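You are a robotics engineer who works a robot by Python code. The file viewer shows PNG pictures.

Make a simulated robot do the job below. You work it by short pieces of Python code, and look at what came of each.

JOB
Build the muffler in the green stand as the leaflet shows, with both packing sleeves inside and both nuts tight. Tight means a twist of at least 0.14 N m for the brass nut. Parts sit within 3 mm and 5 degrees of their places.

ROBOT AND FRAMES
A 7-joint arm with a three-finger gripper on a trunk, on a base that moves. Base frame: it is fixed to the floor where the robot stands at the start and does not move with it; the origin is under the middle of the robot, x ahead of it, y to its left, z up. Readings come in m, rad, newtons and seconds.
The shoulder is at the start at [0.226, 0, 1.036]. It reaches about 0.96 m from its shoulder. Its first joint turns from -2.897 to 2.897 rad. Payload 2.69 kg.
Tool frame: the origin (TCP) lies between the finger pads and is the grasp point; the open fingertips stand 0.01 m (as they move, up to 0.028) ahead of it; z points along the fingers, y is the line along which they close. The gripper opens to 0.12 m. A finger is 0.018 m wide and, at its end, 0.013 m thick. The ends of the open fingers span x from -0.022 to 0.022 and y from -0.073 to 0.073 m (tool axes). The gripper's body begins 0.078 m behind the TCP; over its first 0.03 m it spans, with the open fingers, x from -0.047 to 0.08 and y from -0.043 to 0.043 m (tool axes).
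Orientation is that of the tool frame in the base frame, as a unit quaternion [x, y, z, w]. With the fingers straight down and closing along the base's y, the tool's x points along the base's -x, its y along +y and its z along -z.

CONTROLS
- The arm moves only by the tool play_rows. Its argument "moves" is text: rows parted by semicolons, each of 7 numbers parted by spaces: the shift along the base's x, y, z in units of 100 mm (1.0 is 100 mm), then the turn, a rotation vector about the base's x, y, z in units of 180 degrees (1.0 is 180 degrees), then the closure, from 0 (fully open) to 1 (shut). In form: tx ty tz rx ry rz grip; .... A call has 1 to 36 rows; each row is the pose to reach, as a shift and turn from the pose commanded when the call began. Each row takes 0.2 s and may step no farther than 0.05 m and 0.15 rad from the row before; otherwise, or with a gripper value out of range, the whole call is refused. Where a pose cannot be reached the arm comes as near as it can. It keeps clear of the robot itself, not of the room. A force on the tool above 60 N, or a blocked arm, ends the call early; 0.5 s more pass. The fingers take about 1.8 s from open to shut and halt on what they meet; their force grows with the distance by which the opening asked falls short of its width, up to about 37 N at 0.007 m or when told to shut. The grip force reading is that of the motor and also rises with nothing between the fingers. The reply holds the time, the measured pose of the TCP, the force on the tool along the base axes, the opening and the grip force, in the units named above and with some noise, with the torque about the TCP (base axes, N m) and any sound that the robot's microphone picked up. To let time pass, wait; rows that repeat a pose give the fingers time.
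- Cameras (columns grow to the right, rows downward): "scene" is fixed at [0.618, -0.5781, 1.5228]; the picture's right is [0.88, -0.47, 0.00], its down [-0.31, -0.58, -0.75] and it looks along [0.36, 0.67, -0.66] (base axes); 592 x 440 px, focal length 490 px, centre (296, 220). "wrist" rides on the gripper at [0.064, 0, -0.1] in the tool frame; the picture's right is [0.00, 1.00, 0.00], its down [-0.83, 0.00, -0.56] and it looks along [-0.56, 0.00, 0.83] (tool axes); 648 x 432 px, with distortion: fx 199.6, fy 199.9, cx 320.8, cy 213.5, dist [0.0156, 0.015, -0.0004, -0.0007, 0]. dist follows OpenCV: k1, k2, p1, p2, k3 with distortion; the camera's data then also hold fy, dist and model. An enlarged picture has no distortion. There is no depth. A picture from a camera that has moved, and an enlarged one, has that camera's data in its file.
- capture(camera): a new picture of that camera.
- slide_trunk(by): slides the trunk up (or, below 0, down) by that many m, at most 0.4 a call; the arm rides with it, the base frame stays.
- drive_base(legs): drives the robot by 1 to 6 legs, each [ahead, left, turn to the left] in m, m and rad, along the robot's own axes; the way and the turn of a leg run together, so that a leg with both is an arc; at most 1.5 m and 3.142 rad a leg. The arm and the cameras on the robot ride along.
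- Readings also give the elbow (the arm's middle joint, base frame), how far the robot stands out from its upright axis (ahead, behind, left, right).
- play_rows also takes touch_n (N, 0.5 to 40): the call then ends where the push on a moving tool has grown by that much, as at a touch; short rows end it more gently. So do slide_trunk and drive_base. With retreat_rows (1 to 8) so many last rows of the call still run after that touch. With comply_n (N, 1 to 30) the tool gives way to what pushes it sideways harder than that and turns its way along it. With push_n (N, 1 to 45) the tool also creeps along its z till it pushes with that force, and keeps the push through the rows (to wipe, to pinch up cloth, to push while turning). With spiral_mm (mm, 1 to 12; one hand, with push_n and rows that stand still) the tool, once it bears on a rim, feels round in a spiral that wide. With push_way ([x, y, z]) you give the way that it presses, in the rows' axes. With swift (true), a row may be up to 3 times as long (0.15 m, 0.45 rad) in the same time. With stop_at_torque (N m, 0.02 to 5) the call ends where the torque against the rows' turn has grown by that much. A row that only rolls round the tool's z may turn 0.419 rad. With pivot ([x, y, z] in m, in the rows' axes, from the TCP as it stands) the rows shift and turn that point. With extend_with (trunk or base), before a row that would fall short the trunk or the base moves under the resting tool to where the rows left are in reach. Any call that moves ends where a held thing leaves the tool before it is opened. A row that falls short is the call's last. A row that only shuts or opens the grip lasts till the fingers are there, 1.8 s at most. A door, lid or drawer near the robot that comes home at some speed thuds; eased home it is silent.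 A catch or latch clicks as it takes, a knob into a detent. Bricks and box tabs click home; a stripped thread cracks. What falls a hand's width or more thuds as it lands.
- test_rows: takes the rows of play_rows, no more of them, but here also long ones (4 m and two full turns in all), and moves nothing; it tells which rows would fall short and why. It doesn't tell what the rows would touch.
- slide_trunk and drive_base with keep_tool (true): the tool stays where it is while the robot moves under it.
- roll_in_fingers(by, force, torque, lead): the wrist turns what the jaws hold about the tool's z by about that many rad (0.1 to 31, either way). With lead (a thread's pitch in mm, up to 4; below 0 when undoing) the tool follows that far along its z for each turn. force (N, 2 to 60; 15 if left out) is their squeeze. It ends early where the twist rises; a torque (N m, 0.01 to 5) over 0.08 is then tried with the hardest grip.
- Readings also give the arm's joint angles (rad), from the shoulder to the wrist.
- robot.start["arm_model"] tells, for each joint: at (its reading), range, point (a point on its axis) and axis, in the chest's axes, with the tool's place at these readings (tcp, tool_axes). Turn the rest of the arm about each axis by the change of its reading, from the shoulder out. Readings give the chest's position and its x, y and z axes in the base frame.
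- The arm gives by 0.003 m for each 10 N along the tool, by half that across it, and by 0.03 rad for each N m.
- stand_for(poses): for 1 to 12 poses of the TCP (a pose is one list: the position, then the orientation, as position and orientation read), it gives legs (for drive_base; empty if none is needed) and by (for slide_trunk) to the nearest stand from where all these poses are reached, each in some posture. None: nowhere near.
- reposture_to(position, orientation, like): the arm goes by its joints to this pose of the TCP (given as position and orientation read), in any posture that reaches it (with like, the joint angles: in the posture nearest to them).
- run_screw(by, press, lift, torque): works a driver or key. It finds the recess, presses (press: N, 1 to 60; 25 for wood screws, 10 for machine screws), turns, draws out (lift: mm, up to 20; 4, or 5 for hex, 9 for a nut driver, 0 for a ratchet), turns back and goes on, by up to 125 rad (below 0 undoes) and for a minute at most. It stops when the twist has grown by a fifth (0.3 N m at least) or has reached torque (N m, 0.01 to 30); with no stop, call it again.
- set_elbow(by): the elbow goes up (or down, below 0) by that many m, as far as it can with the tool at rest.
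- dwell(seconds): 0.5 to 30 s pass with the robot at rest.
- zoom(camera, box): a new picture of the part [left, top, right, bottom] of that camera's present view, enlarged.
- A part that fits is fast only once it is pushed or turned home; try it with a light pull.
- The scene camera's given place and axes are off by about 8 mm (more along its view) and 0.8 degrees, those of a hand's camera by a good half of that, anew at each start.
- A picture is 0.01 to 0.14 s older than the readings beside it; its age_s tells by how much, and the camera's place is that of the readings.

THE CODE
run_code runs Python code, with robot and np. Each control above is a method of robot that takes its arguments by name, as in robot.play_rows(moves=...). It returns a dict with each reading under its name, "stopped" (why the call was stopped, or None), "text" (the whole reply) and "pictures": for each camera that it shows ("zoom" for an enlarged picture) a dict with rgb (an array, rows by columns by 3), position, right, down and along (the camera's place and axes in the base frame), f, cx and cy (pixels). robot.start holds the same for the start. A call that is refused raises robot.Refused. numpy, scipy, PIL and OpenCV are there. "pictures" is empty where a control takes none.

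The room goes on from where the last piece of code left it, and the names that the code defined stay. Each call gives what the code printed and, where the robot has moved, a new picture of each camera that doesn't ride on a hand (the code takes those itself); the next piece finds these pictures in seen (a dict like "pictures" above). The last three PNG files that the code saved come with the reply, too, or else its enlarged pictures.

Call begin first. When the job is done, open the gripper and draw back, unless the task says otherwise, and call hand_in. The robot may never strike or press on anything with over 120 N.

Request:
begin()

```text
The code runs in /workdir/runs/start0.
t: 0.0
position: [0.5888, -0.2315, 1.1064]
orientation: [0.0, 1.0, 0.0, 0.001]
force: [0.9, 0.4, -0.6]
moment: [0.01, -0.02, -0.01]
finger_gap: 0.1199
grip_force: 0.1
joint angles: [-0.375, 1.953, 1.073, 1.702, 1.087, 1.97, 1.616]
elbow: [0.5425, 0.0905, 1.1861]
trunk travel left (down, up): [-0.613, 0.0]
robot x, y, heading: [-0.0009, -0.0003, 0.004]
stands out: [0.641, 0.306, 0.306, 0.314]
chest position: [0.1262, -0.0003, 1.0365]
chest axes: [[1.0, 0.0, 0.0], [0.0, 1.0, 0.0], [0.0, 0.0, 1.0]]
at 0 s; pictures: scene
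```

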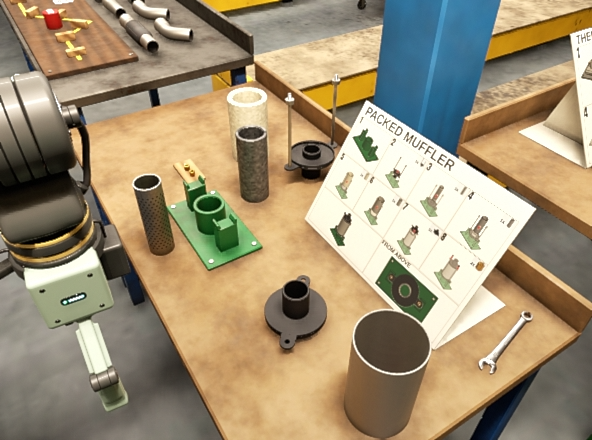

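```python
from PIL import Image
import cv2
def save(p, name):
    Image.fromarray(np.asarray(p['rgb']).astype(np.uint8)).save(name)
print(robot.start.keys())
print(robot.start['arm_model'])
r=robot.zoom(camera='scene', box=[300,90,540,350]); p=r['pictures']['zoom']; save(p,'a.png'); print(p['rgb'].shape, {k:v for k,v in p.items() if k!='rgb'})
r=robot.zoom(camera='scene', box=[120,60,360,280]); save(r['pictures']['zoom'],'b.png')
r=robot.capture(camera='wrist'); save(r['pictures']['wrist'],'c.png'); print({k:v for k,v in r['pictures']['wrist'].items() if k!='rgb'})
```

```text
dict_keys(['stopped', 'text', 't', 'position', 'orientation', 'force', 'moment', 'finger_gap', 'grip_force', 'joint angles', 'elbow', 'trunk travel left (down, up)', 'robot x, y, heading', 'stands out', 'chest position', 'chest axes', 'pictures', 'arm_model'])
{'at': [-0.37472, 1.9539, 1.07373, 1.70222, 1.08717, 1.96995, 1.61652], 'range': [[-2.86234, 2.86234], [-1.15192, 2.16421], [-2.56563, 2.56563], [0.03491, 2.56563], [-2.86234, 2.86234], [-2.00713, 2.00713], [-3.00197, 3.00197]], 'point': [[0.1, 0.0, 0.1], [0.1, 0.0, 0.0], [0.1932, 0.0367, 0.0404], [0.4162, 0.0911, 0.1501], [0.4519, -0.0071, 0.2101], [0.4621, -0.2324, 0.3055], [0.4621, -0.2324, 0.2355]], 'axis': [[0.0, 0.0, -1.0], [0.3661, -0.9306, 0.0], [0.8631, 0.3396, 0.3737], [0.4803, -0.3234, -0.8153], [0.0416, -0.9201, 0.3895], [0.999, 0.0452, 0.0001], [0.0002, -0.0008, -1.0]], 'slides': [False, False, False, False, False, False, False], 'tcp': [0.4622, -0.2326, 0.0701], 'tool_axes': [[-1.0, 0.0004, -0.0002], [0.0004, 1.0, -0.0008], [0.0002, -0.0008, -1.0]]}
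(440, 592, 3) {'position': array([ 0.618 , -0.5781,  1.5228]), 'right': array([ 0.8811, -0.4729,  0.    ]), 'down': array([-0.3102, -0.578 , -0.7548]), 'along': array([ 0.3569,  0.665 , -0.656 ]), 'f': 829.6, 'cx': 91.1, 'cy': 220.0, 'age_s': 0.026}
{'position': array([ 0.5235, -0.2343,  1.2043]), 'right': array([-5.e-03,  1.e+00, -6.e-04]), 'down': array([0.8306, 0.0045, 0.5568]), 'along': array([ 0.5568,  0.0022, -0.8306]), 'f': 199.6, 'cx': 320.8, 'cy': 213.5, 'fy': 199.9, 'dist': array([ 0.0156,  0.015 , -0.0004, -0.0007,  0.    ]), 'model': 'radial', 'age_s': 0.052}
at 0 s; pictures: a.png, b.png, c.png
```

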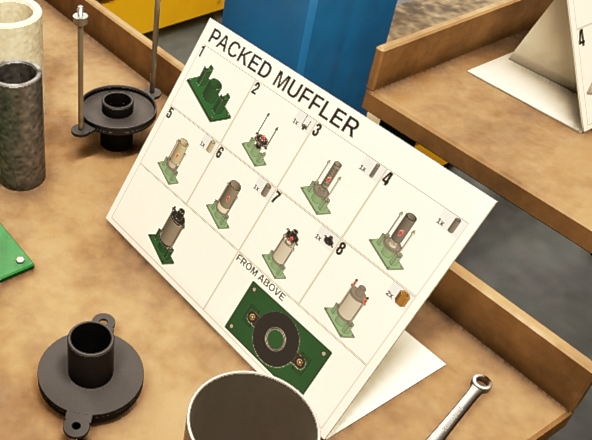

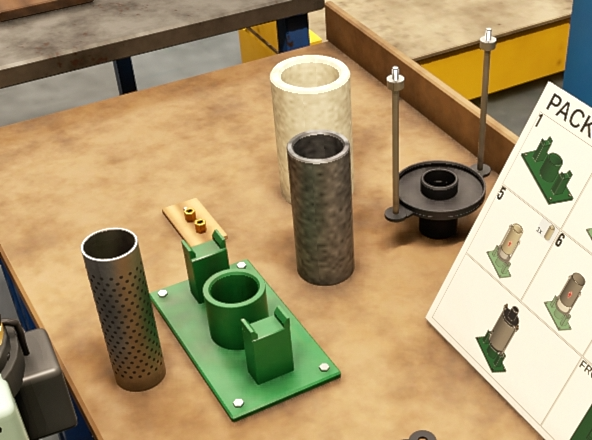

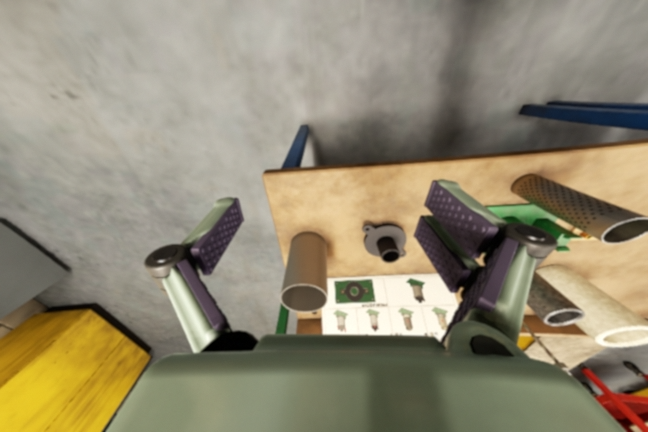

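```python
def zs(cam, box, name):
    r=robot.zoom(camera=cam, box=box); p=r['pictures']['zoom']; save(p,name); return p
zs('scene',[340,110,440,200],'a.png')
zs('scene',[400,160,520,290],'b.png')
zs('scene',[310,160,430,260],'c.png')
```

```text
at 0 s; pictures: a.png, b.png, c.png
```

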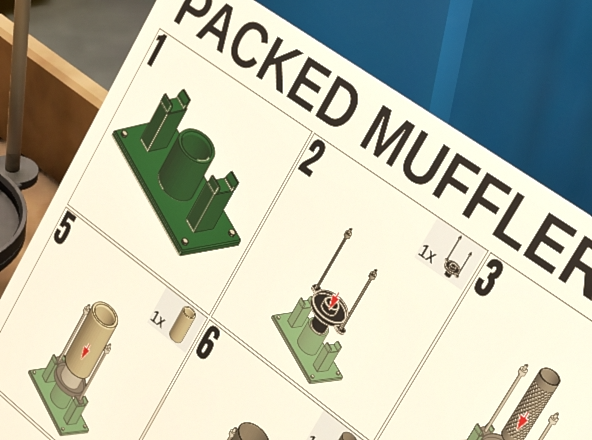

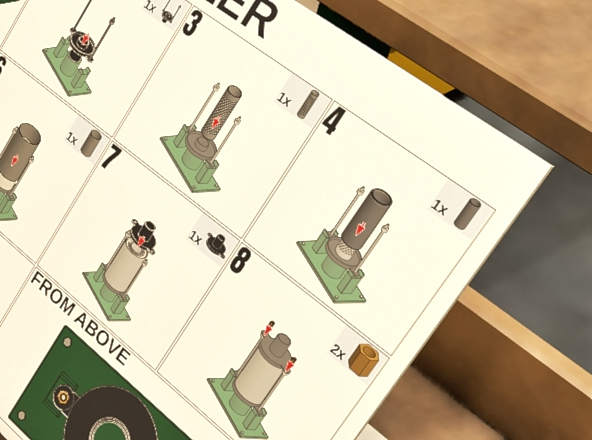

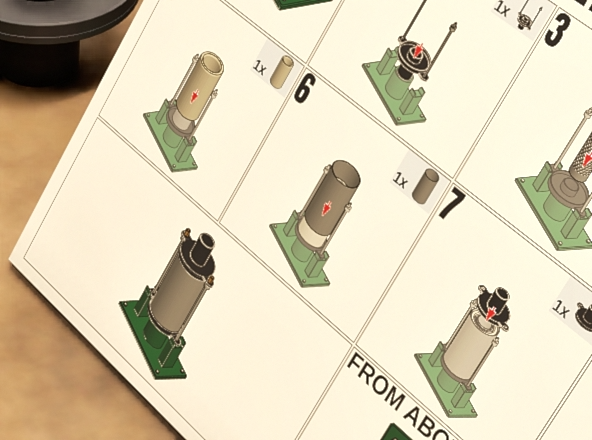

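```python
zs('scene',[265,65,365,190],'a.png')
zs('scene',[160,150,270,275],'b.png')
zs('scene',[245,265,345,355],'c.png')
```

```text
at 0 s; pictures: a.png, b.png, c.png
```

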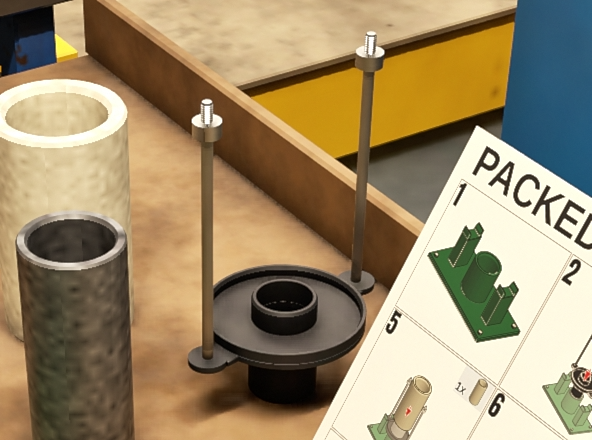

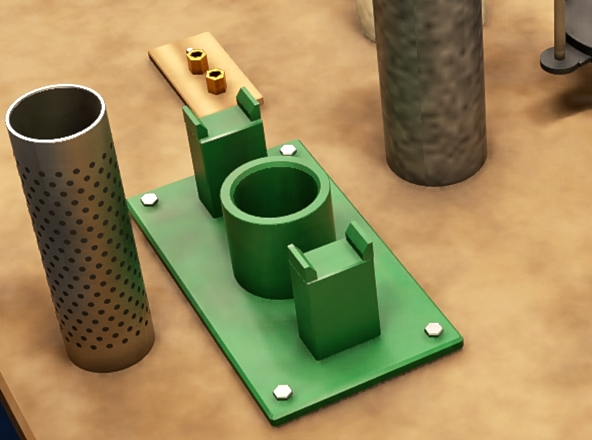

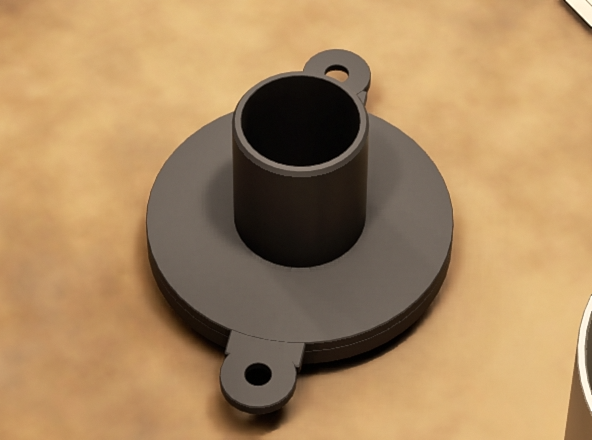

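```python
zs('scene',[360,235,460,335],'a.png')
zs('scene',[160,145,220,195],'b.png')
zs('scene',[340,290,550,440],'c.png')
```

```text
at 0 s; pictures: a.png, b.png, c.png
```

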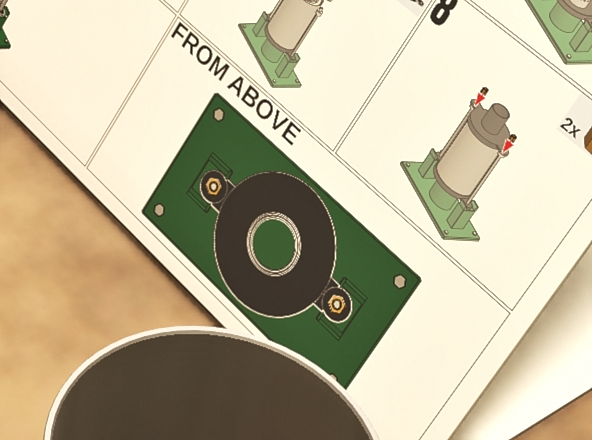

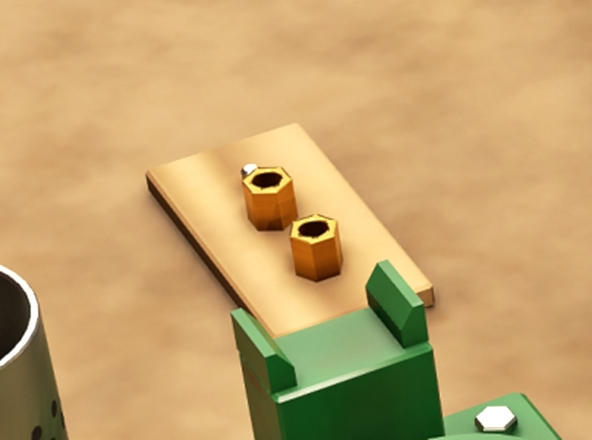

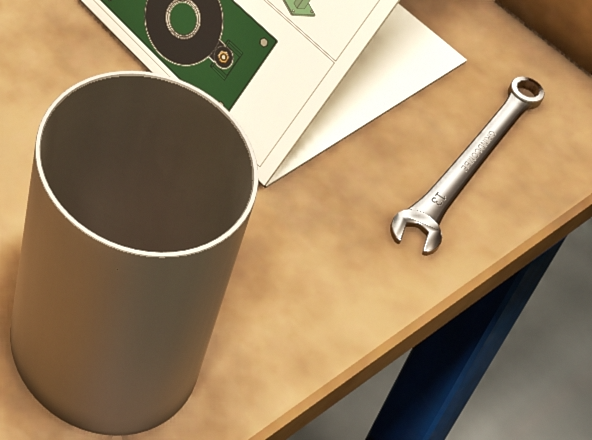

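```python
from scipy.spatial.transform import Rotation as Rot
from scipy.optimize import least_squares
def ray(p,u,v):
    if 'dist' in p and p.get('dist') is not None and np.any(np.asarray(p['dist'])!=0):
        K=np.array([[p['f'],0,p['cx']],[0,p.get('fy',p['f']),p['cy']],[0,0,1]])
        x,y=cv2.undistortPoints(np.array([[[u,v]]],float),K,np.asarray(p['dist'],float))[0,0]
    else:
        x=(u-p['cx'])/p['f']; y=(v-p['cy'])/p.get('fy',p['f'])
    d=np.asarray(p['along'])+x*np.asarray(p['right'])+y*np.asarray(p['down'])
    return np.asarray(p['position'],float), d/np.linalg.norm(d)
def onz(p,u,v,z):
    o,d=ray(p,u,v); return o+d*(z-o[2])/d[2]
def tri(rays):
    A=np.zeros((3,3));b=np.zeros(3)
    for o,d in rays:
        M=np.eye(3)-np.outer(d,d);A+=M;b+=M@o
    x=np.linalg.solve(A,b)
    return x,[np.linalg.norm((np.eye(3)-np.outer(d,d))@(x-o)) for o,d in rays]
np.set_printoptions(precision=4,suppress=True)
S=robot.capture(camera='scene')['pictures']['scene']
W=robot.capture(camera='wrist')['pictures']['wrist']
print(tri([ray(S,296,287),ray(W,390,255)]))
print(tri([ray(S,391,340),ray(W,303,298)]))
print(tri([ray(S,148,182),ray(W,627,228)]))
print(tri([ray(S,251,133),ray(W,563,317)]))
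print(tri([ray(S,287,342),ray(W,367,227)]))
p=zs('wrist',[260,160,480,330],'a.png');print({k:v for k,v in p.items() if k!='rgb'},p['rgb'].shape)
p=zs('wrist',[450,150,648,350],'b.png')
```

```text
(array([ 0.9007, -0.0516,  0.8361]), [np.float64(0.0029997969500860223), np.float64(0.002999796950085997)])
(array([ 0.9362, -0.2736,  0.9322]), [np.float64(0.0011566559035481332), np.float64(0.0011566559035481071)])
(array([0.7326, 0.2592, 0.9313]), [np.float64(0.004116537163678947), np.float64(0.004116537163679024)])
(array([0.9909, 0.331 , 0.9337]), [np.float64(0.003454479918378465), np.float64(0.0034544799183786187)])
(array([ 0.8512, -0.1095,  0.7782]), [np.float64(0.0010312847907548957), np.float64(0.0010312847907548927)])
{'position': array([ 0.5235, -0.2343,  1.2043]), 'right': array([-0.005 ,  1.    , -0.0006]), 'down': array([0.8306, 0.0045, 0.5568]), 'along': array([ 0.5568,  0.0022, -0.8306]), 'f': 516.2, 'cx': 199.4, 'cy': 137.7, 'age_s': 0.052} (436, 648, 3)
at 0 s; pictures: a.png, b.png
```

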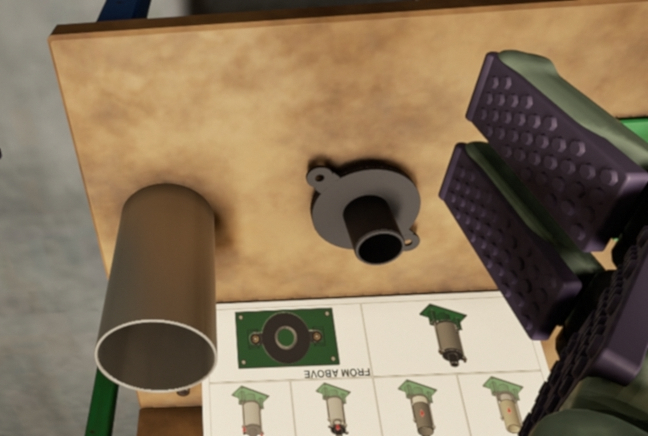

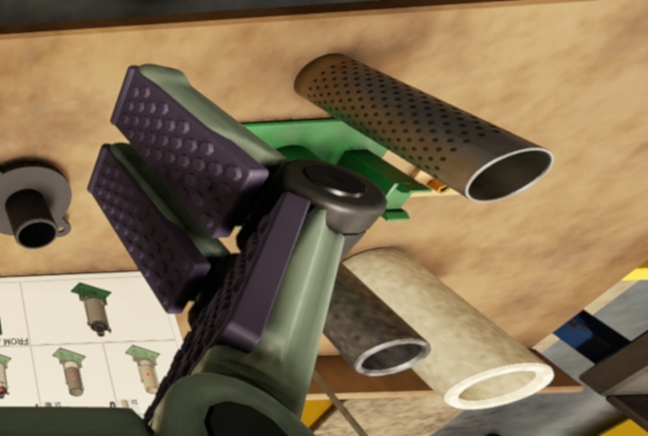

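```python
zt=0.76
for n,(u,v,z) in dict(standFL=(210,270,zt),standFR=(262,247,zt),standBL=(166,206,zt),ring=(210,203,zt+0.06),nut1=(187,166,zt+.015),nut2=(191,171,zt+.015),light=(247,96,.933),dark=(251,133,.933),core=(148,182,.932),shell=(391,340,.932),lowcap=(311,147,zt+.055),lowcapbase=(311,176,zt),edge1=(100,215,zt),edge2=(225,438,zt),leafL=(306,220,zt),leafR=(435,349,zt),back=(255,80,zt)).items():
    print(n,onz(S,u,v,z))
print(onz(W,264,172,zt),onz(W,640,145,zt))
def qdown(yaw):
    return (Rot.from_euler('z',yaw)*Rot.from_quat([0,1,0,0])).as_quat()
poses=[[0.85,0.22,0.85,*qdown(0)],[0.85,0.22,1.2,*qdown(0)],[0.94,-0.27,0.9,*qdown(0)],[1.05,0.45,0.9,*qdown(0)],[1.13,0.3,0.9,*qdown(0)],[1.13,0.3,1.1,*qdown(0)]]
print(robot.stand_for(poses=[list(map(float,p)) for p in poses])['text'])
```

```text
standFL [0.7956 0.1389 0.76  ]
standFR [0.9228 0.1501 0.76  ]
standBL [0.7768 0.3921 0.76  ]
ring [0.8558 0.2789 0.82  ]
nut1 [0.8728 0.5104 0.775 ]
nut2 [0.8746 0.4834 0.775 ]
light [1.0584 0.5106 0.933 ]
dark [0.992  0.3382 0.933 ]
core [0.7316 0.2649 0.932 ]
shell [ 0.9354 -0.2746  0.932 ]
lowcap [1.178 0.381 0.815]
lowcapbase [1.1519 0.3327 0.76  ]
edge1 [0.6271 0.4338 0.76  ]
edge2 [ 0.6883 -0.2116  0.76  ]
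leafL [1.0539 0.1839 0.76  ]
leafR [ 1.0867 -0.24    0.76  ]
back [1.2619 0.928  0.76  ]
[ 0.705 -0.367  0.76 ] [0.6531 0.4072 0.76  ]
legs: [[0.45, 0.0, 0.0]]
by: 0.0
at 0 s; pictures: scene
```

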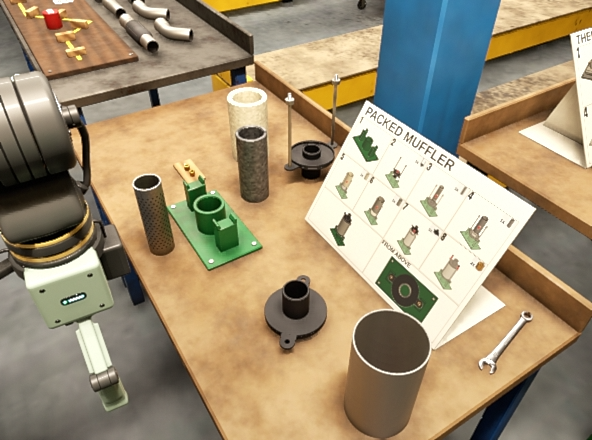

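```python
AM=robot.start['arm_model']
q0=np.array(AM['at']);RNG=np.array(AM['range']);PT=np.array(AM['point']);AX=np.array(AM['axis']);AX=AX/np.linalg.norm(AX,axis=1)[:,None]
TC=np.array(AM['tcp']);TA=np.array(AM['tool_axes']).T
def fk(q,allp=False):
    R=np.eye(3);t=np.zeros(3);pts=[]
    for i in range(7):
        pts.append(R@PT[i]+t)
        Ri=Rot.from_rotvec(AX[i]*(q[i]-q0[i])).as_matrix()
        ti=PT[i]-Ri@PT[i]
        t=R@ti+t;R=R@Ri
    if allp: return R@TC+t,R@TA,np.array(pts)
    return R@TC+t,R@TA
def ik(p,Rm,seed,margin=0.03):
    def f(q):
        a,b=fk(q);return np.r_[(a-p),0.3*Rot.from_matrix(b@Rm.T).as_rotvec(),0.0005*(q-seed)]
    s=least_squares(f,np.clip(seed,RNG[:,0]+margin+1e-3,RNG[:,1]-margin-1e-3),bounds=(RNG[:,0]+margin,RNG[:,1]-margin),max_nfev=60)
    return s.x,np.linalg.norm(s.fun[:6])
def Rdown(yaw): return Rot.from_quat(qdown(yaw)).as_matrix()
import time
t0=time.time()
for d in [0.3,0.4,0.5,0.6,0.65]:
    out=[]
    for z in [0.78,0.9,1.1,1.14,1.16,1.18,1.2,1.22]:
        q,e=ik(np.array([0.1+d,0,z-1.0365]),Rdown(0),q0,0.0)
        out.append(round(e,4))
    print(d,out)
print(time.time()-t0)
```

```text
0.3 [np.float64(0.0), np.float64(0.0), np.float64(0.0), np.float64(0.0), np.float64(0.0), np.float64(0.0), np.float64(0.0006), np.float64(0.014)]
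0.4 [np.float64(0.0), np.float64(0.0), np.float64(0.0), np.float64(0.0), np.float64(0.0), np.float64(0.0), np.float64(0.007), np.float64(0.0202)]
0.5 [np.float64(0.0), np.float64(0.0), np.float64(0.0), np.float64(0.0), np.float64(0.0), np.float64(0.0004), np.float64(0.0136), np.float64(0.0268)]
0.6 [np.float64(0.0), np.float64(0.0), np.float64(0.0), np.float64(0.0), np.float64(0.0), np.float64(0.0087), np.float64(0.0218), np.float64(0.0349)]
0.65 [np.float64(0.0), np.float64(0.0), np.float64(0.0), np.float64(0.0081), np.float64(0.016), np.float64(0.0242), np.float64(0.0332), np.float64(0.0444)]
4.693856239318848
at 0 s; pictures: none, as the robot has not moved
```

```python
zs('scene',[0,170,200,420],'a.png')
r=robot.drive_base(legs=[[0.0,0.22,0.0],[0.27,0,0]]);print(r['text'])
W=robot.capture(camera='wrist')['pictures']['wrist'];save(W,'b.png')
```

```text
t: 4.1
position: [0.855, -0.0207, 1.1066]
orientation: [0.005, 1.0, 0.0, 0.0]
force: [0.6, -0.4, 0.3]
moment: [0.01, 0.04, -0.01]
finger_gap: 0.1199
grip_force: 0.0
joint angles: [-0.375, 1.953, 1.073, 1.702, 1.087, 1.97, 1.616]
elbow: [0.8113, 0.3053, 1.1862]
trunk travel left (down, up): [-0.613, 0.0]
robot x, y, heading: [0.2669, 0.2189, -0.01]
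stands out: [0.641, 0.306, 0.306, 0.314]
chest position: [0.3943, 0.2152, 1.037]
chest axes: [[1.0, -0.0097, -0.0002], [0.0097, 1.0, 0.0], [0.0002, 0.0, 1.0]]
at 4 s; pictures: scene, a.png, b.png
```

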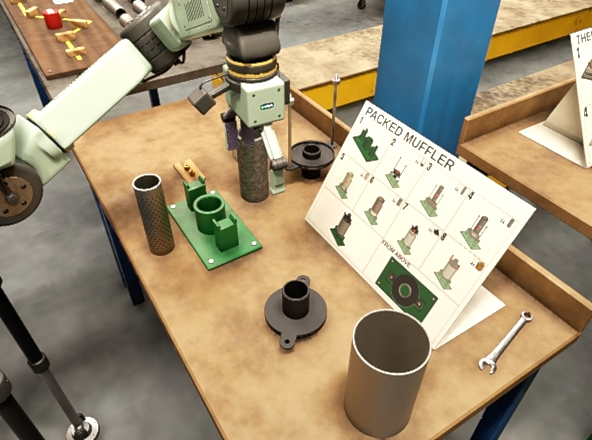

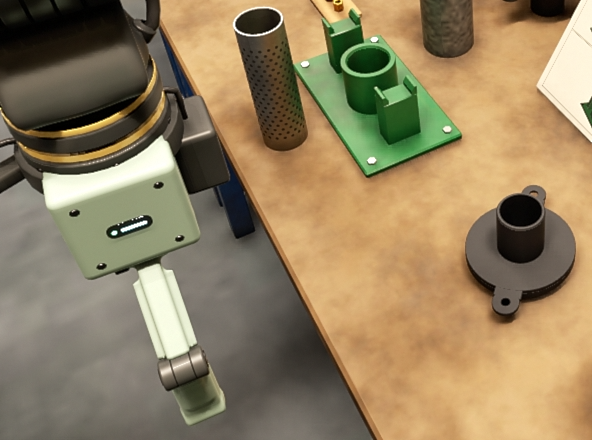

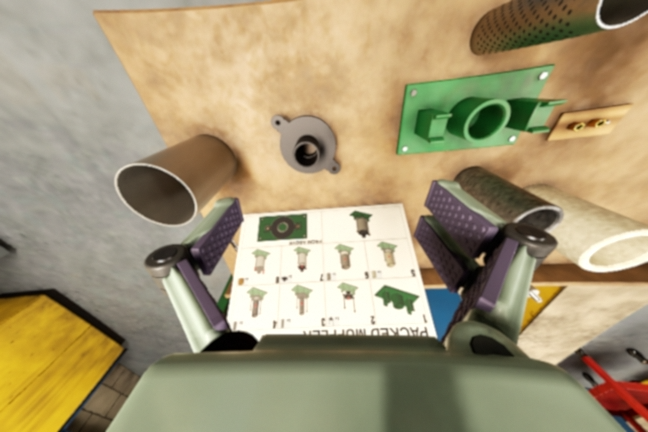

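```python
p=robot.zoom(camera='wrist',box=[220,195,440,345])['pictures']['zoom']
Image.fromarray(p['rgb']).rotate(180).resize((1296,int(2*p['rgb'].shape[0])),Image.LANCZOS).save('a.png')
zs('scene',[160,10,340,210],'b.png')
zs('wrist',[390,40,640,200],'c.png')
```

```text
at 4 s; pictures: a.png, b.png, c.png
```

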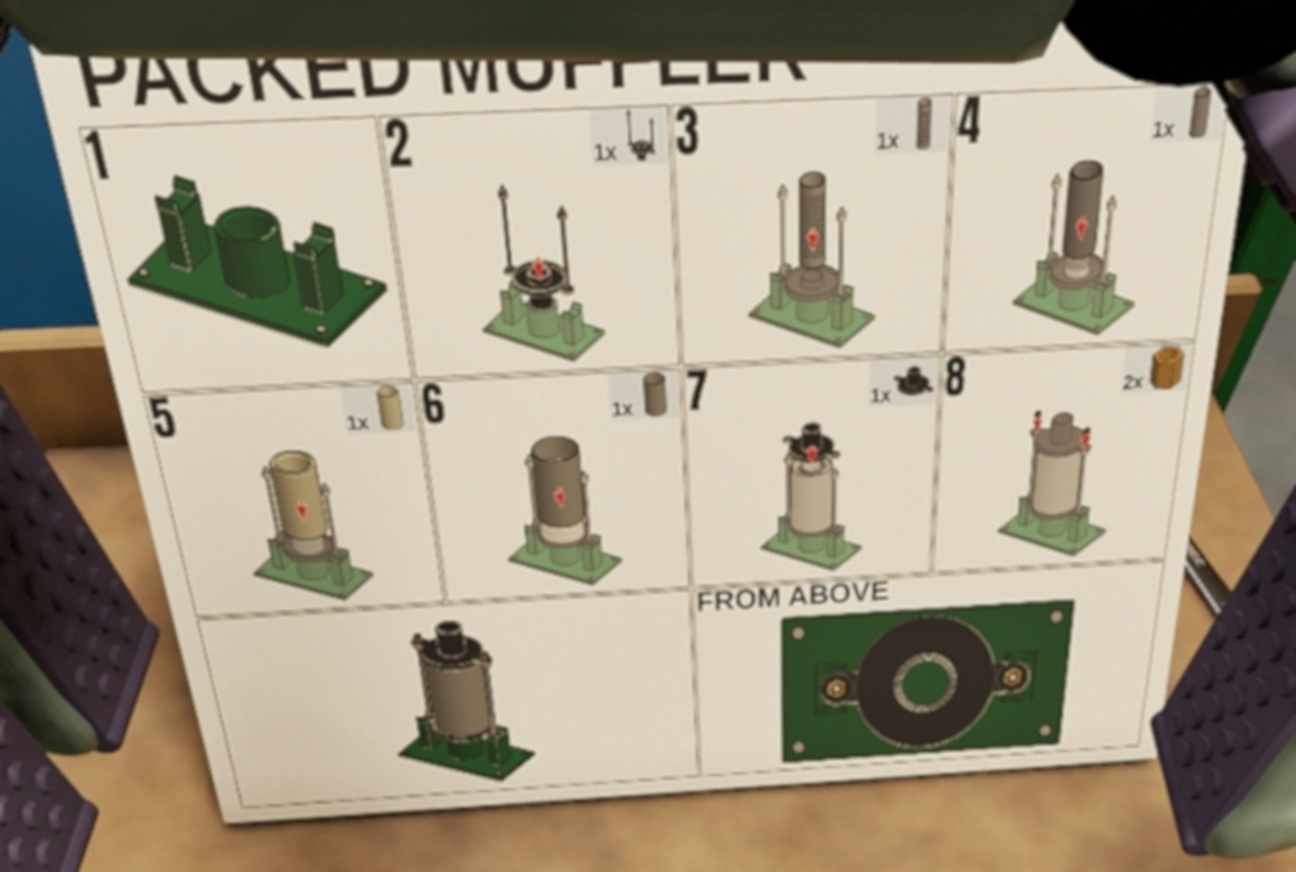

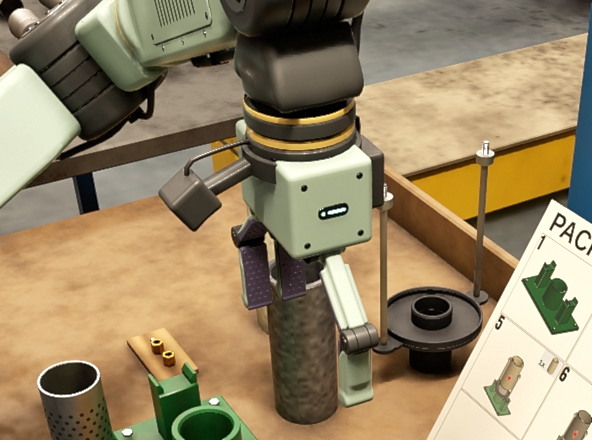

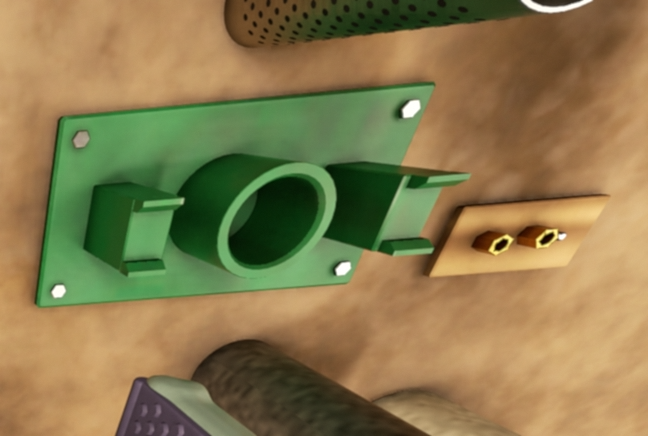

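```python
ST={'grip':0.0}
def rd(n=1):
    ps=[];qs=[];rs=[]
    for i in range(n):
        r=robot.capture(camera='wrist');ps.append(r['position']);qs.append(r['orientation']);rs.append(r)
    return np.mean(ps,0),Rot.from_quat(qs).mean().as_matrix(),rs
def brief(r):
    print('t',r.get('t'),'stop:',r['stopped'],'pos',np.array(r['position']),'q',np.array(r['orientation']),'F',r['force'],'M',r['moment'],'gap',r['finger_gap'],'gf',r['grip_force'])
    extra=[l for l in r['text'].split('\n') if not l.startswith(('t:','position','orientation','force:','moment:','finger_gap','grip_force','elbow','trunk travel','robot x','stands out','chest','joint angles'))]
    if extra: print('   ',extra)
def rows_for(dp,rv,grip,step=0.04,astep=0.12,n=None,hold=0):
    dp=np.array(dp,float);rv=np.array(rv,float)
    if n is None: n=int(max(1,np.ceil(np.linalg.norm(dp)/step),np.ceil(np.linalg.norm(rv)/astep)))
    rows=[list(dp*10*(i+1)/n)+list(rv/np.pi*(i+1)/n)+[grip] for i in range(n)]
    rows+= [rows[-1]]*hold
    return rows
def fmt(rows): return '; '.join(' '.join('%.5f'%x for x in r) for r in rows)
def rel(dp,rv=(0,0,0),grip=None,step=0.04,astep=0.12,n=None,hold=0,quiet=False,**kw):
    if grip is not None: ST['grip']=grip
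    rows=rows_for(dp,rv,ST['grip'],step,astep,n,hold)
    r=robot.play_rows(moves=fmt(rows),**kw)
    ST['r']=r
    if not quiet or r['stopped']: brief(r)
    return r
def delta(p,Rm,n=2):
    pc,Rc,_=rd(n)
    dp=np.array(p,float)-pc if p is not None else np.zeros(3)
    rv=Rot.from_matrix(Rm@Rc.T).as_rotvec() if Rm is not None else np.zeros(3)
    return dp,rv
def goto(p,Rm=None,**kw):
    dp,rv=delta(p,Rm)
    return rel(dp,rv,**kw)
def test(p,Rm=None):
    dp,rv=delta(p,Rm)
    t=robot.test_rows(moves=fmt(rows_for(dp,rv,ST['grip'])));print(t['text'])
p,Rm,rs=rd(10)
print(np.std([r['position'] for r in rs],0),np.std([r['orientation'] for r in rs],0),np.std([r['force'] for r in rs],0))
print(np.array([r['pictures']['wrist']['position'] for r in rs]))
print(np.array([r['pictures']['wrist']['right'] for r in rs]))
print(p,rs[0]['position'],rs[0]['orientation'],rs[-1]['t'])
test([0.86,0.27,1.12],Rdown(0))
```

```text
Traceback (most recent call last):
  File "code10", line 37, in <module>
    p,Rm,rs=rd(10)
            ~~^^^^
  File "code10", line 6, in rd
    r=robot.capture(camera='wrist');ps.append(r['position']);qs.append(r['orientation']);rs.append(r)
                                              ~^^^^^^^^^^^^
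KeyError: 'position'
at 4 s; pictures: none, as the robot has not moved
```

```python
r=robot.capture(camera='wrist');print(r.keys(),r['text'])
def rd(n=1):
    rs=[robot.dwell(seconds=0.5) for i in range(n)]
    return np.mean([r['position'] for r in rs],0),Rot.from_quat([r['orientation'] for r in rs]).mean().as_matrix(),rs
p,Rm,rs=rd(6)
print(np.array([r['position'] for r in rs]),np.array([r['orientation'] for r in rs]),np.array([r['force'] for r in rs]))
print(rs[0]['text'])
cs=[robot.capture(camera='wrist')['pictures']['wrist'] for i in range(4)]
print(np.array([c['position'] for c in cs]),np.array([c['right'] for c in cs]))
test([0.86,0.27,1.12],Rdown(0))
```

```text
dict_keys(['stopped', 'text', 'taken', 'pictures']) taken
[[ 0.8553 -0.0207  1.1068]
 [ 0.8553 -0.0207  1.1067]
 [ 0.8553 -0.0207  1.1067]
 [ 0.8553 -0.0207  1.1067]
 [ 0.8553 -0.0207  1.1067]
 [ 0.8553 -0.0207  1.1067]] [[0.005 1.    0.    0.   ]
 [0.005 1.    0.    0.   ]
 [0.005 1.    0.    0.   ]
 [0.005 1.    0.    0.   ]
 [0.005 1.    0.    0.   ]
 [0.005 1.    0.    0.   ]] [[-0.7 -0.3  0. ]
 [ 0.4 -0.1  0. ]
 [-0.7  0.   0. ]
 [ 0.  -0.9  0.2]
 [ 0.5 -0.3  0. ]
 [ 0.7  0.5  0. ]]
t: 4.6
position: [0.8553, -0.0207, 1.1068]
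orientation: [0.005, 1.0, 0.0, 0.0]
force: [-0.7, -0.3, 0.0]
mean force: [0.19, -0.28, -0.3]
moment: [-0.02, 0.02, -0.02]
finger_gap: 0.1199
grip_force: 0.0
joint angles: [-0.375, 1.953, 1.073, 1.702, 1.087, 1.97, 1.616]
elbow: [0.8113, 0.3053, 1.1862]
trunk travel left (down, up): [-0.613, 0.0]
robot x, y, heading: [0.2674, 0.2189, -0.01]
stands out: [0.641, 0.306, 0.306, 0.314]
chest position: [0.3946, 0.2152, 1.0371]
chest axes: [[1.0, -0.0098, 0.0], [0.0098, 1.0, 0.0], [0.0, 0.0, 1.0]]
[[ 0.7896 -0.0218  1.2045]
 [ 0.7896 -0.0218  1.2045]
 [ 0.7896 -0.0218  1.2045]
 [ 0.7896 -0.0218  1.2045]] [[0.0063 1.     0.0002]
 [0.0063 1.     0.0002]
 [0.0063 1.     0.0002]
 [0.0063 1.     0.0002]]
every row is in reach
at 8 s; pictures: scene
```

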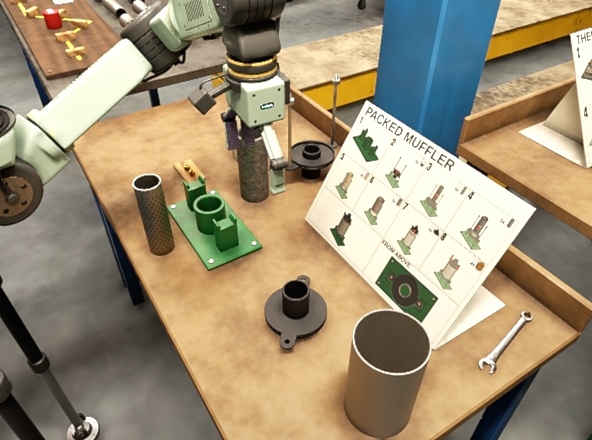

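```python
def delta(p,Rm,n=1):
    pc,Rc,_=rd(1)
    dp=np.array(p,float)-pc if p is not None else np.zeros(3)
    rv=Rot.from_matrix(Rm@Rc.T).as_rotvec() if Rm is not None else np.zeros(3)
    return dp,rv
VIEWS=[]
def view(boxes=None,name=None):
    pc,Rc,rs=rd(1)
    w=robot.capture(camera='wrist')['pictures']['wrist']
    v=dict(p=pc,R=Rc,w=w,q=rs[0]['joint angles'],z=[])
    for b in (boxes or []):
        v['z'].append(robot.zoom(camera='wrist',box=[int(x) for x in b])['pictures']['zoom'])
    VIEWS.append(v)
    if name: save(w,name)
    return v
TIL=[[x,y,x+216,y+144] for y in (0,108,216) for x in (20,216,412)]
view(TIL)
goto([0.86,0.27,1.12],Rdown(0));v=view(TIL,'a.png');print(v['q'])
goto([0.86,0.27,1.10],Rdown(np.pi/2));v=view(TIL,'b.png');print(v['q'])
```

```text
t 11.3 stop: None pos [0.8585 0.269  1.12  ] q [ 0.002  1.    -0.003 -0.002] F [-0.2, -0.8, -0.1] M [0.02, -0.01, 0.01] gap 0.1199 gf 0.0
    ["joints allow a turn about the tool's z of: [0.698, -0.349]"]
[-1.213, 1.976, 0.963, 1.854, 0.963, 1.976, 2.236]
t 15.5 stop: None pos [0.86   0.2712 1.1   ] q [ 0.708 -0.706 -0.001 -0.001] F [-0.5, -0.5, 0.3] M [-0.02, -0.01, -0.01] gap 0.1199 gf 0.1
    ["joints allow a turn about the tool's z of: [2.269, 0.0]"]
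[-1.286, 2.037, 1.04, 1.901, 0.934, 1.859, 0.723]
at 16 s; pictures: scene, a.png, b.png
```

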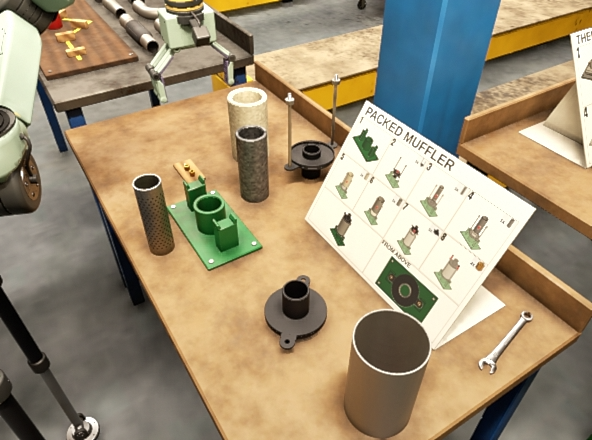

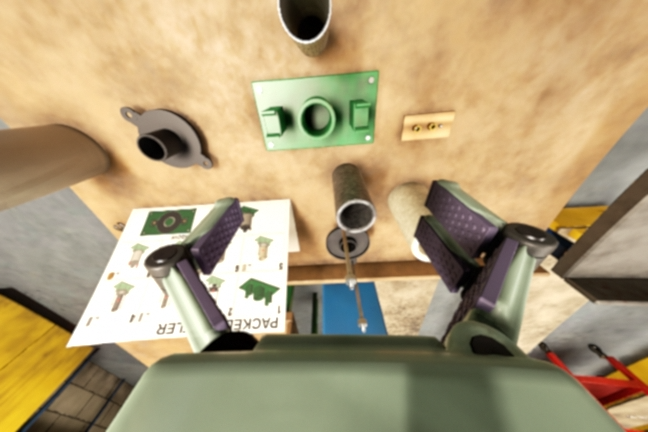

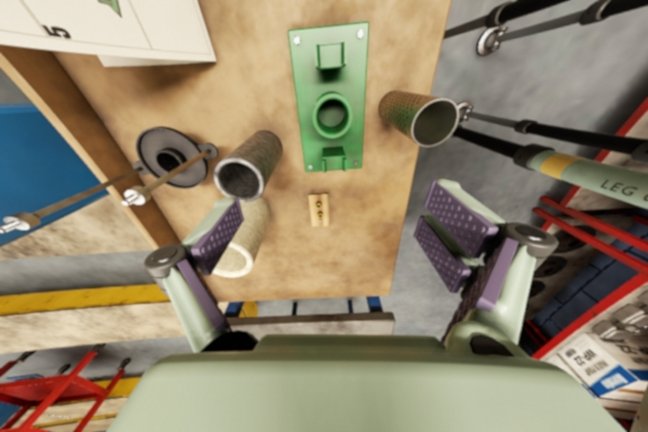

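```python
test([0.88,0.25,1.08],Rdown(np.pi*0.95))
test([0.88,0.15,1.06],Rdown(-0.7))
test([0.86,0.22,1.0],Rdown(np.pi/2))
```

```text
every row is in reach
every row is in reach
every row is in reach
at 18 s; pictures: scene
```

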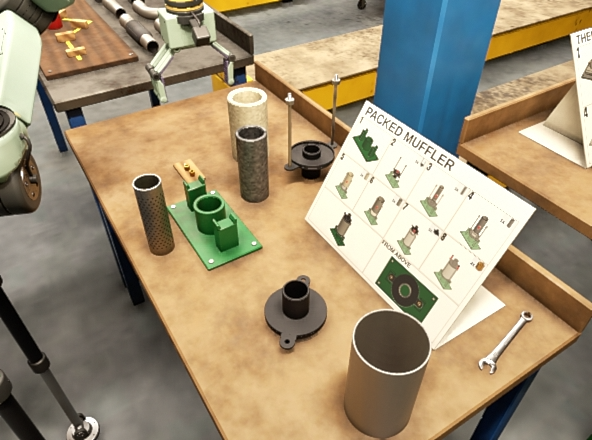

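```python
def gv(p,Rm,name=None):
    r=goto(p,Rm,quiet=True);v=view(TIL,name);print(v['p'],v['q'],rd(1)[2][0]['elbow']);return v
gv([0.90,0.27,1.07],Rdown(np.pi*0.98),'a.png')
gv([0.88,0.25,1.00],Rdown(np.pi*0.75))
gv([0.86,0.20,0.99],Rdown(np.pi*0.5),'b.png')
gv([0.84,0.28,0.99],Rdown(np.pi*0.25))
gv([0.83,0.30,0.99],Rdown(0),'c.png')
gv([0.85,0.15,1.04],Rdown(-0.7))
```

```text
[0.8994 0.2694 1.0697] [-1.213, 2.032, 1.168, 1.85, 1.005, 1.789, -0.742] [0.6407, 0.5026, 1.2089]
[0.88   0.2502 1.0001] [-1.183, 1.84, 1.175, 2.047, 1.147, 1.784, -0.192] [0.6564, 0.5156, 1.1447]
[0.8607 0.2005 0.99  ] [-1.1, 1.834, 1.168, 2.122, 1.124, 1.752, 0.445] [0.6837, 0.5045, 1.1435]
[0.8394 0.2786 0.9892] [-1.333, 1.808, 1.136, 2.173, 1.126, 1.777, 1.407] [0.6096, 0.5449, 1.1364]
[0.8299 0.3001 0.9914] [-1.415, 1.822, 1.131, 2.178, 1.103, 1.77, 2.262] [0.5821, 0.5525, 1.1405]
[0.85   0.1498 1.0408] [-0.962, 1.913, 1.084, 2.054, 1.033, 1.808, 2.592] [0.712, 0.4673, 1.1716]
at 38 s; pictures: scene, a.png, b.png, c.png
```

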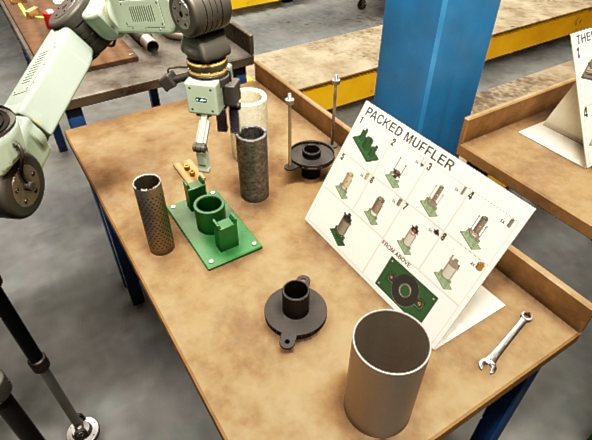

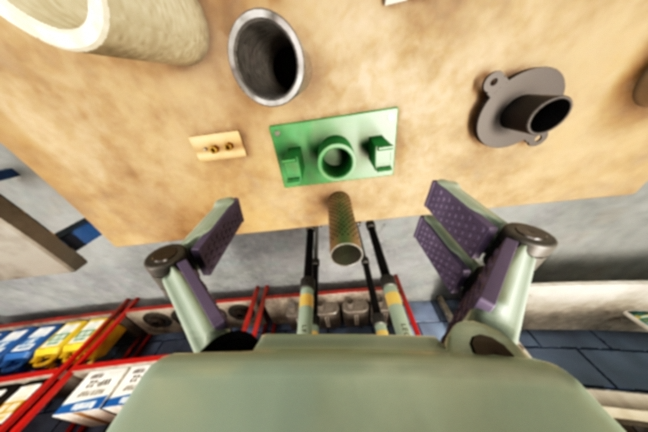

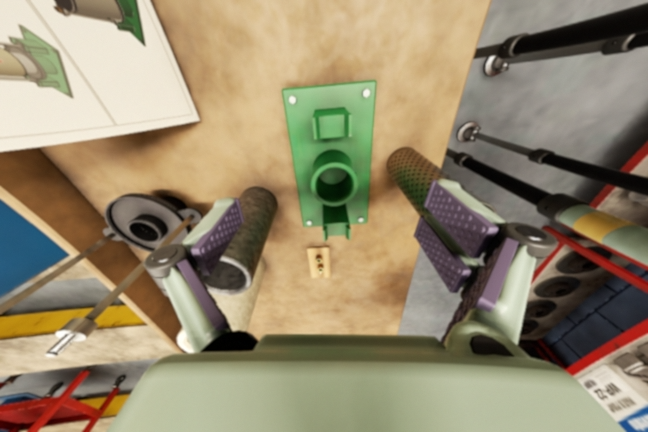

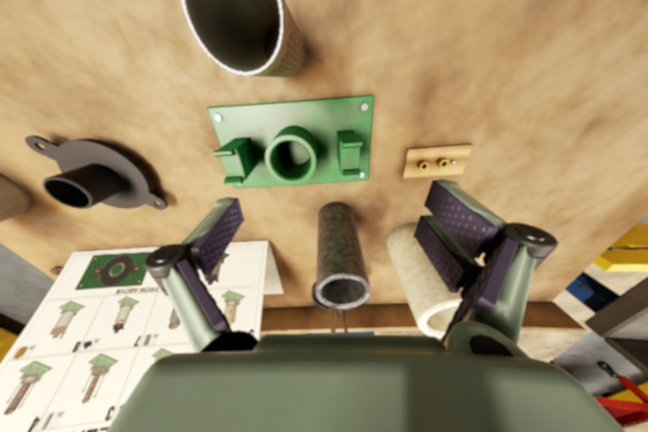

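```python
def camR(p): 
    M=np.array([p['right'],p['down'],p['along']],float).T
    U,_,Vt=np.linalg.svd(M);return U@Vt
# given mount
Ms=[Rot.from_matrix(v['R'].T@camR(v['w'])) for v in VIEWS]
MR=Rot.concatenate(Ms).mean().as_matrix()
Mt=np.mean([v['R'].T@(np.array(v['w']['position'])-v['p']) for v in VIEWS],0)
print(MR,Mt,np.std([v['R'].T@(np.array(v['w']['position'])-v['p']) for v in VIEWS],0))
CAL={'w':np.zeros(6),'s':np.zeros(6)}
def pose(p,c=None):
    R=camR(p);o=np.array(p['position'],float)
    kind='s' if np.linalg.norm(o-np.array([0.618,-0.5781,1.5228]))<1e-3 else 'w'
    if c is None: c=CAL[kind]
    return R@Rot.from_rotvec(c[3:]).as_matrix(), o+R@c[:3]
def proj(p,X,c=None):
    R,o=pose(p,c);Y=(np.atleast_2d(X)-o)@R
    x=Y[:,0]/Y[:,2];y=Y[:,1]/Y[:,2]
    if p.get('dist') is not None:
        k1,k2,p1,p2,k3=p['dist'];r2=x*x+y*y;s=1+k1*r2+k2*r2**2+k3*r2**3
        x,y=x*s+2*p1*x*y+p2*(r2+2*x*x),y*s+p1*(r2+2*y*y)+2*p2*x*y
    uv=np.c_[p['f']*x+p['cx'],p.get('fy',p['f'])*y+p['cy']]
    uv[Y[:,2]<=0]=-1e4
    return uv
def ray(p,u,v,c=None):
    if p.get('dist') is not None:
        K=np.array([[p['f'],0,p['cx']],[0,p.get('fy',p['f']),p['cy']],[0,0,1]])
        x,y=cv2.undistortPoints(np.array([[[u,v]]],float),K,np.asarray(p['dist'],float))[0,0]
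    else:
        x=(u-p['cx'])/p['f']; y=(v-p['cy'])/p.get('fy',p['f'])
    R,o=pose(p,c);d=R@np.array([x,y,1.]);return o,d/np.linalg.norm(d)
def ortho(pics,z,x0,x1,y0,y1,res):
    xs=np.arange(x0,x1,res);ys=np.arange(y0,y1,res)
    X,Y=np.meshgrid(xs,ys);P=np.c_[X.ravel(),Y.ravel(),np.full(X.size,z)]
    out=np.zeros(X.shape+(3,),np.uint8);idx=-np.ones(X.shape,int);best=np.zeros(X.shape)
    for i,p in enumerate(pics):
        uv=proj(p,P).astype(np.float32);h,w=p['rgb'].shape[:2]
        U=uv[:,0].reshape(X.shape);V=uv[:,1].reshape(X.shape)
        m=np.minimum(np.minimum(U,w-1-U),np.minimum(V,h-1-V))
        im=cv2.remap(np.ascontiguousarray(p['rgb']),U,V,cv2.INTER_LINEAR)
        k=m>best;out[k]=im[k];idx[k]=i;best[k]=m[k]
    return out,idx
t0=time.time()
OR=[ortho(v['z'],0.76,0.6,1.25,-0.3,0.7,0.001) for v in VIEWS]
print(time.time()-t0)
Image.fromarray(np.hstack([o[0][::-1] for o in OR[1:4]])).save('a.png')
print([ (p['f'],p['cx'],p['cy'],p['rgb'].shape) for p in VIEWS[0]['z']])
```

```text
[[ 0.0039 -0.8313 -0.5558]
 [ 1.      0.0037  0.0015]
 [ 0.0008 -0.5558  0.8313]] [ 0.0647 -0.0005 -0.099 ] [0.0009 0.0008 0.0012]
5.461735010147095
[(617.6, 874.6, 632.2, (436, 648, 3)), (604.2, 314.0, 633.8, (436, 648, 3)), (616.8, -245.2, 631.4, (436, 648, 3)), (611.3, 874.9, 318.9, (436, 648, 3)), (602.8, 314.0, 318.0, (436, 648, 3)), (611.3, -245.9, 318.9, (436, 648, 3)), (616.5, 879.2, -7.7, (436, 648, 3)), (602.3, 314.0, -3.9, (436, 648, 3)), (616.5, -250.5, -7.7, (436, 648, 3))]
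at 38 s; pictures: a.png
```

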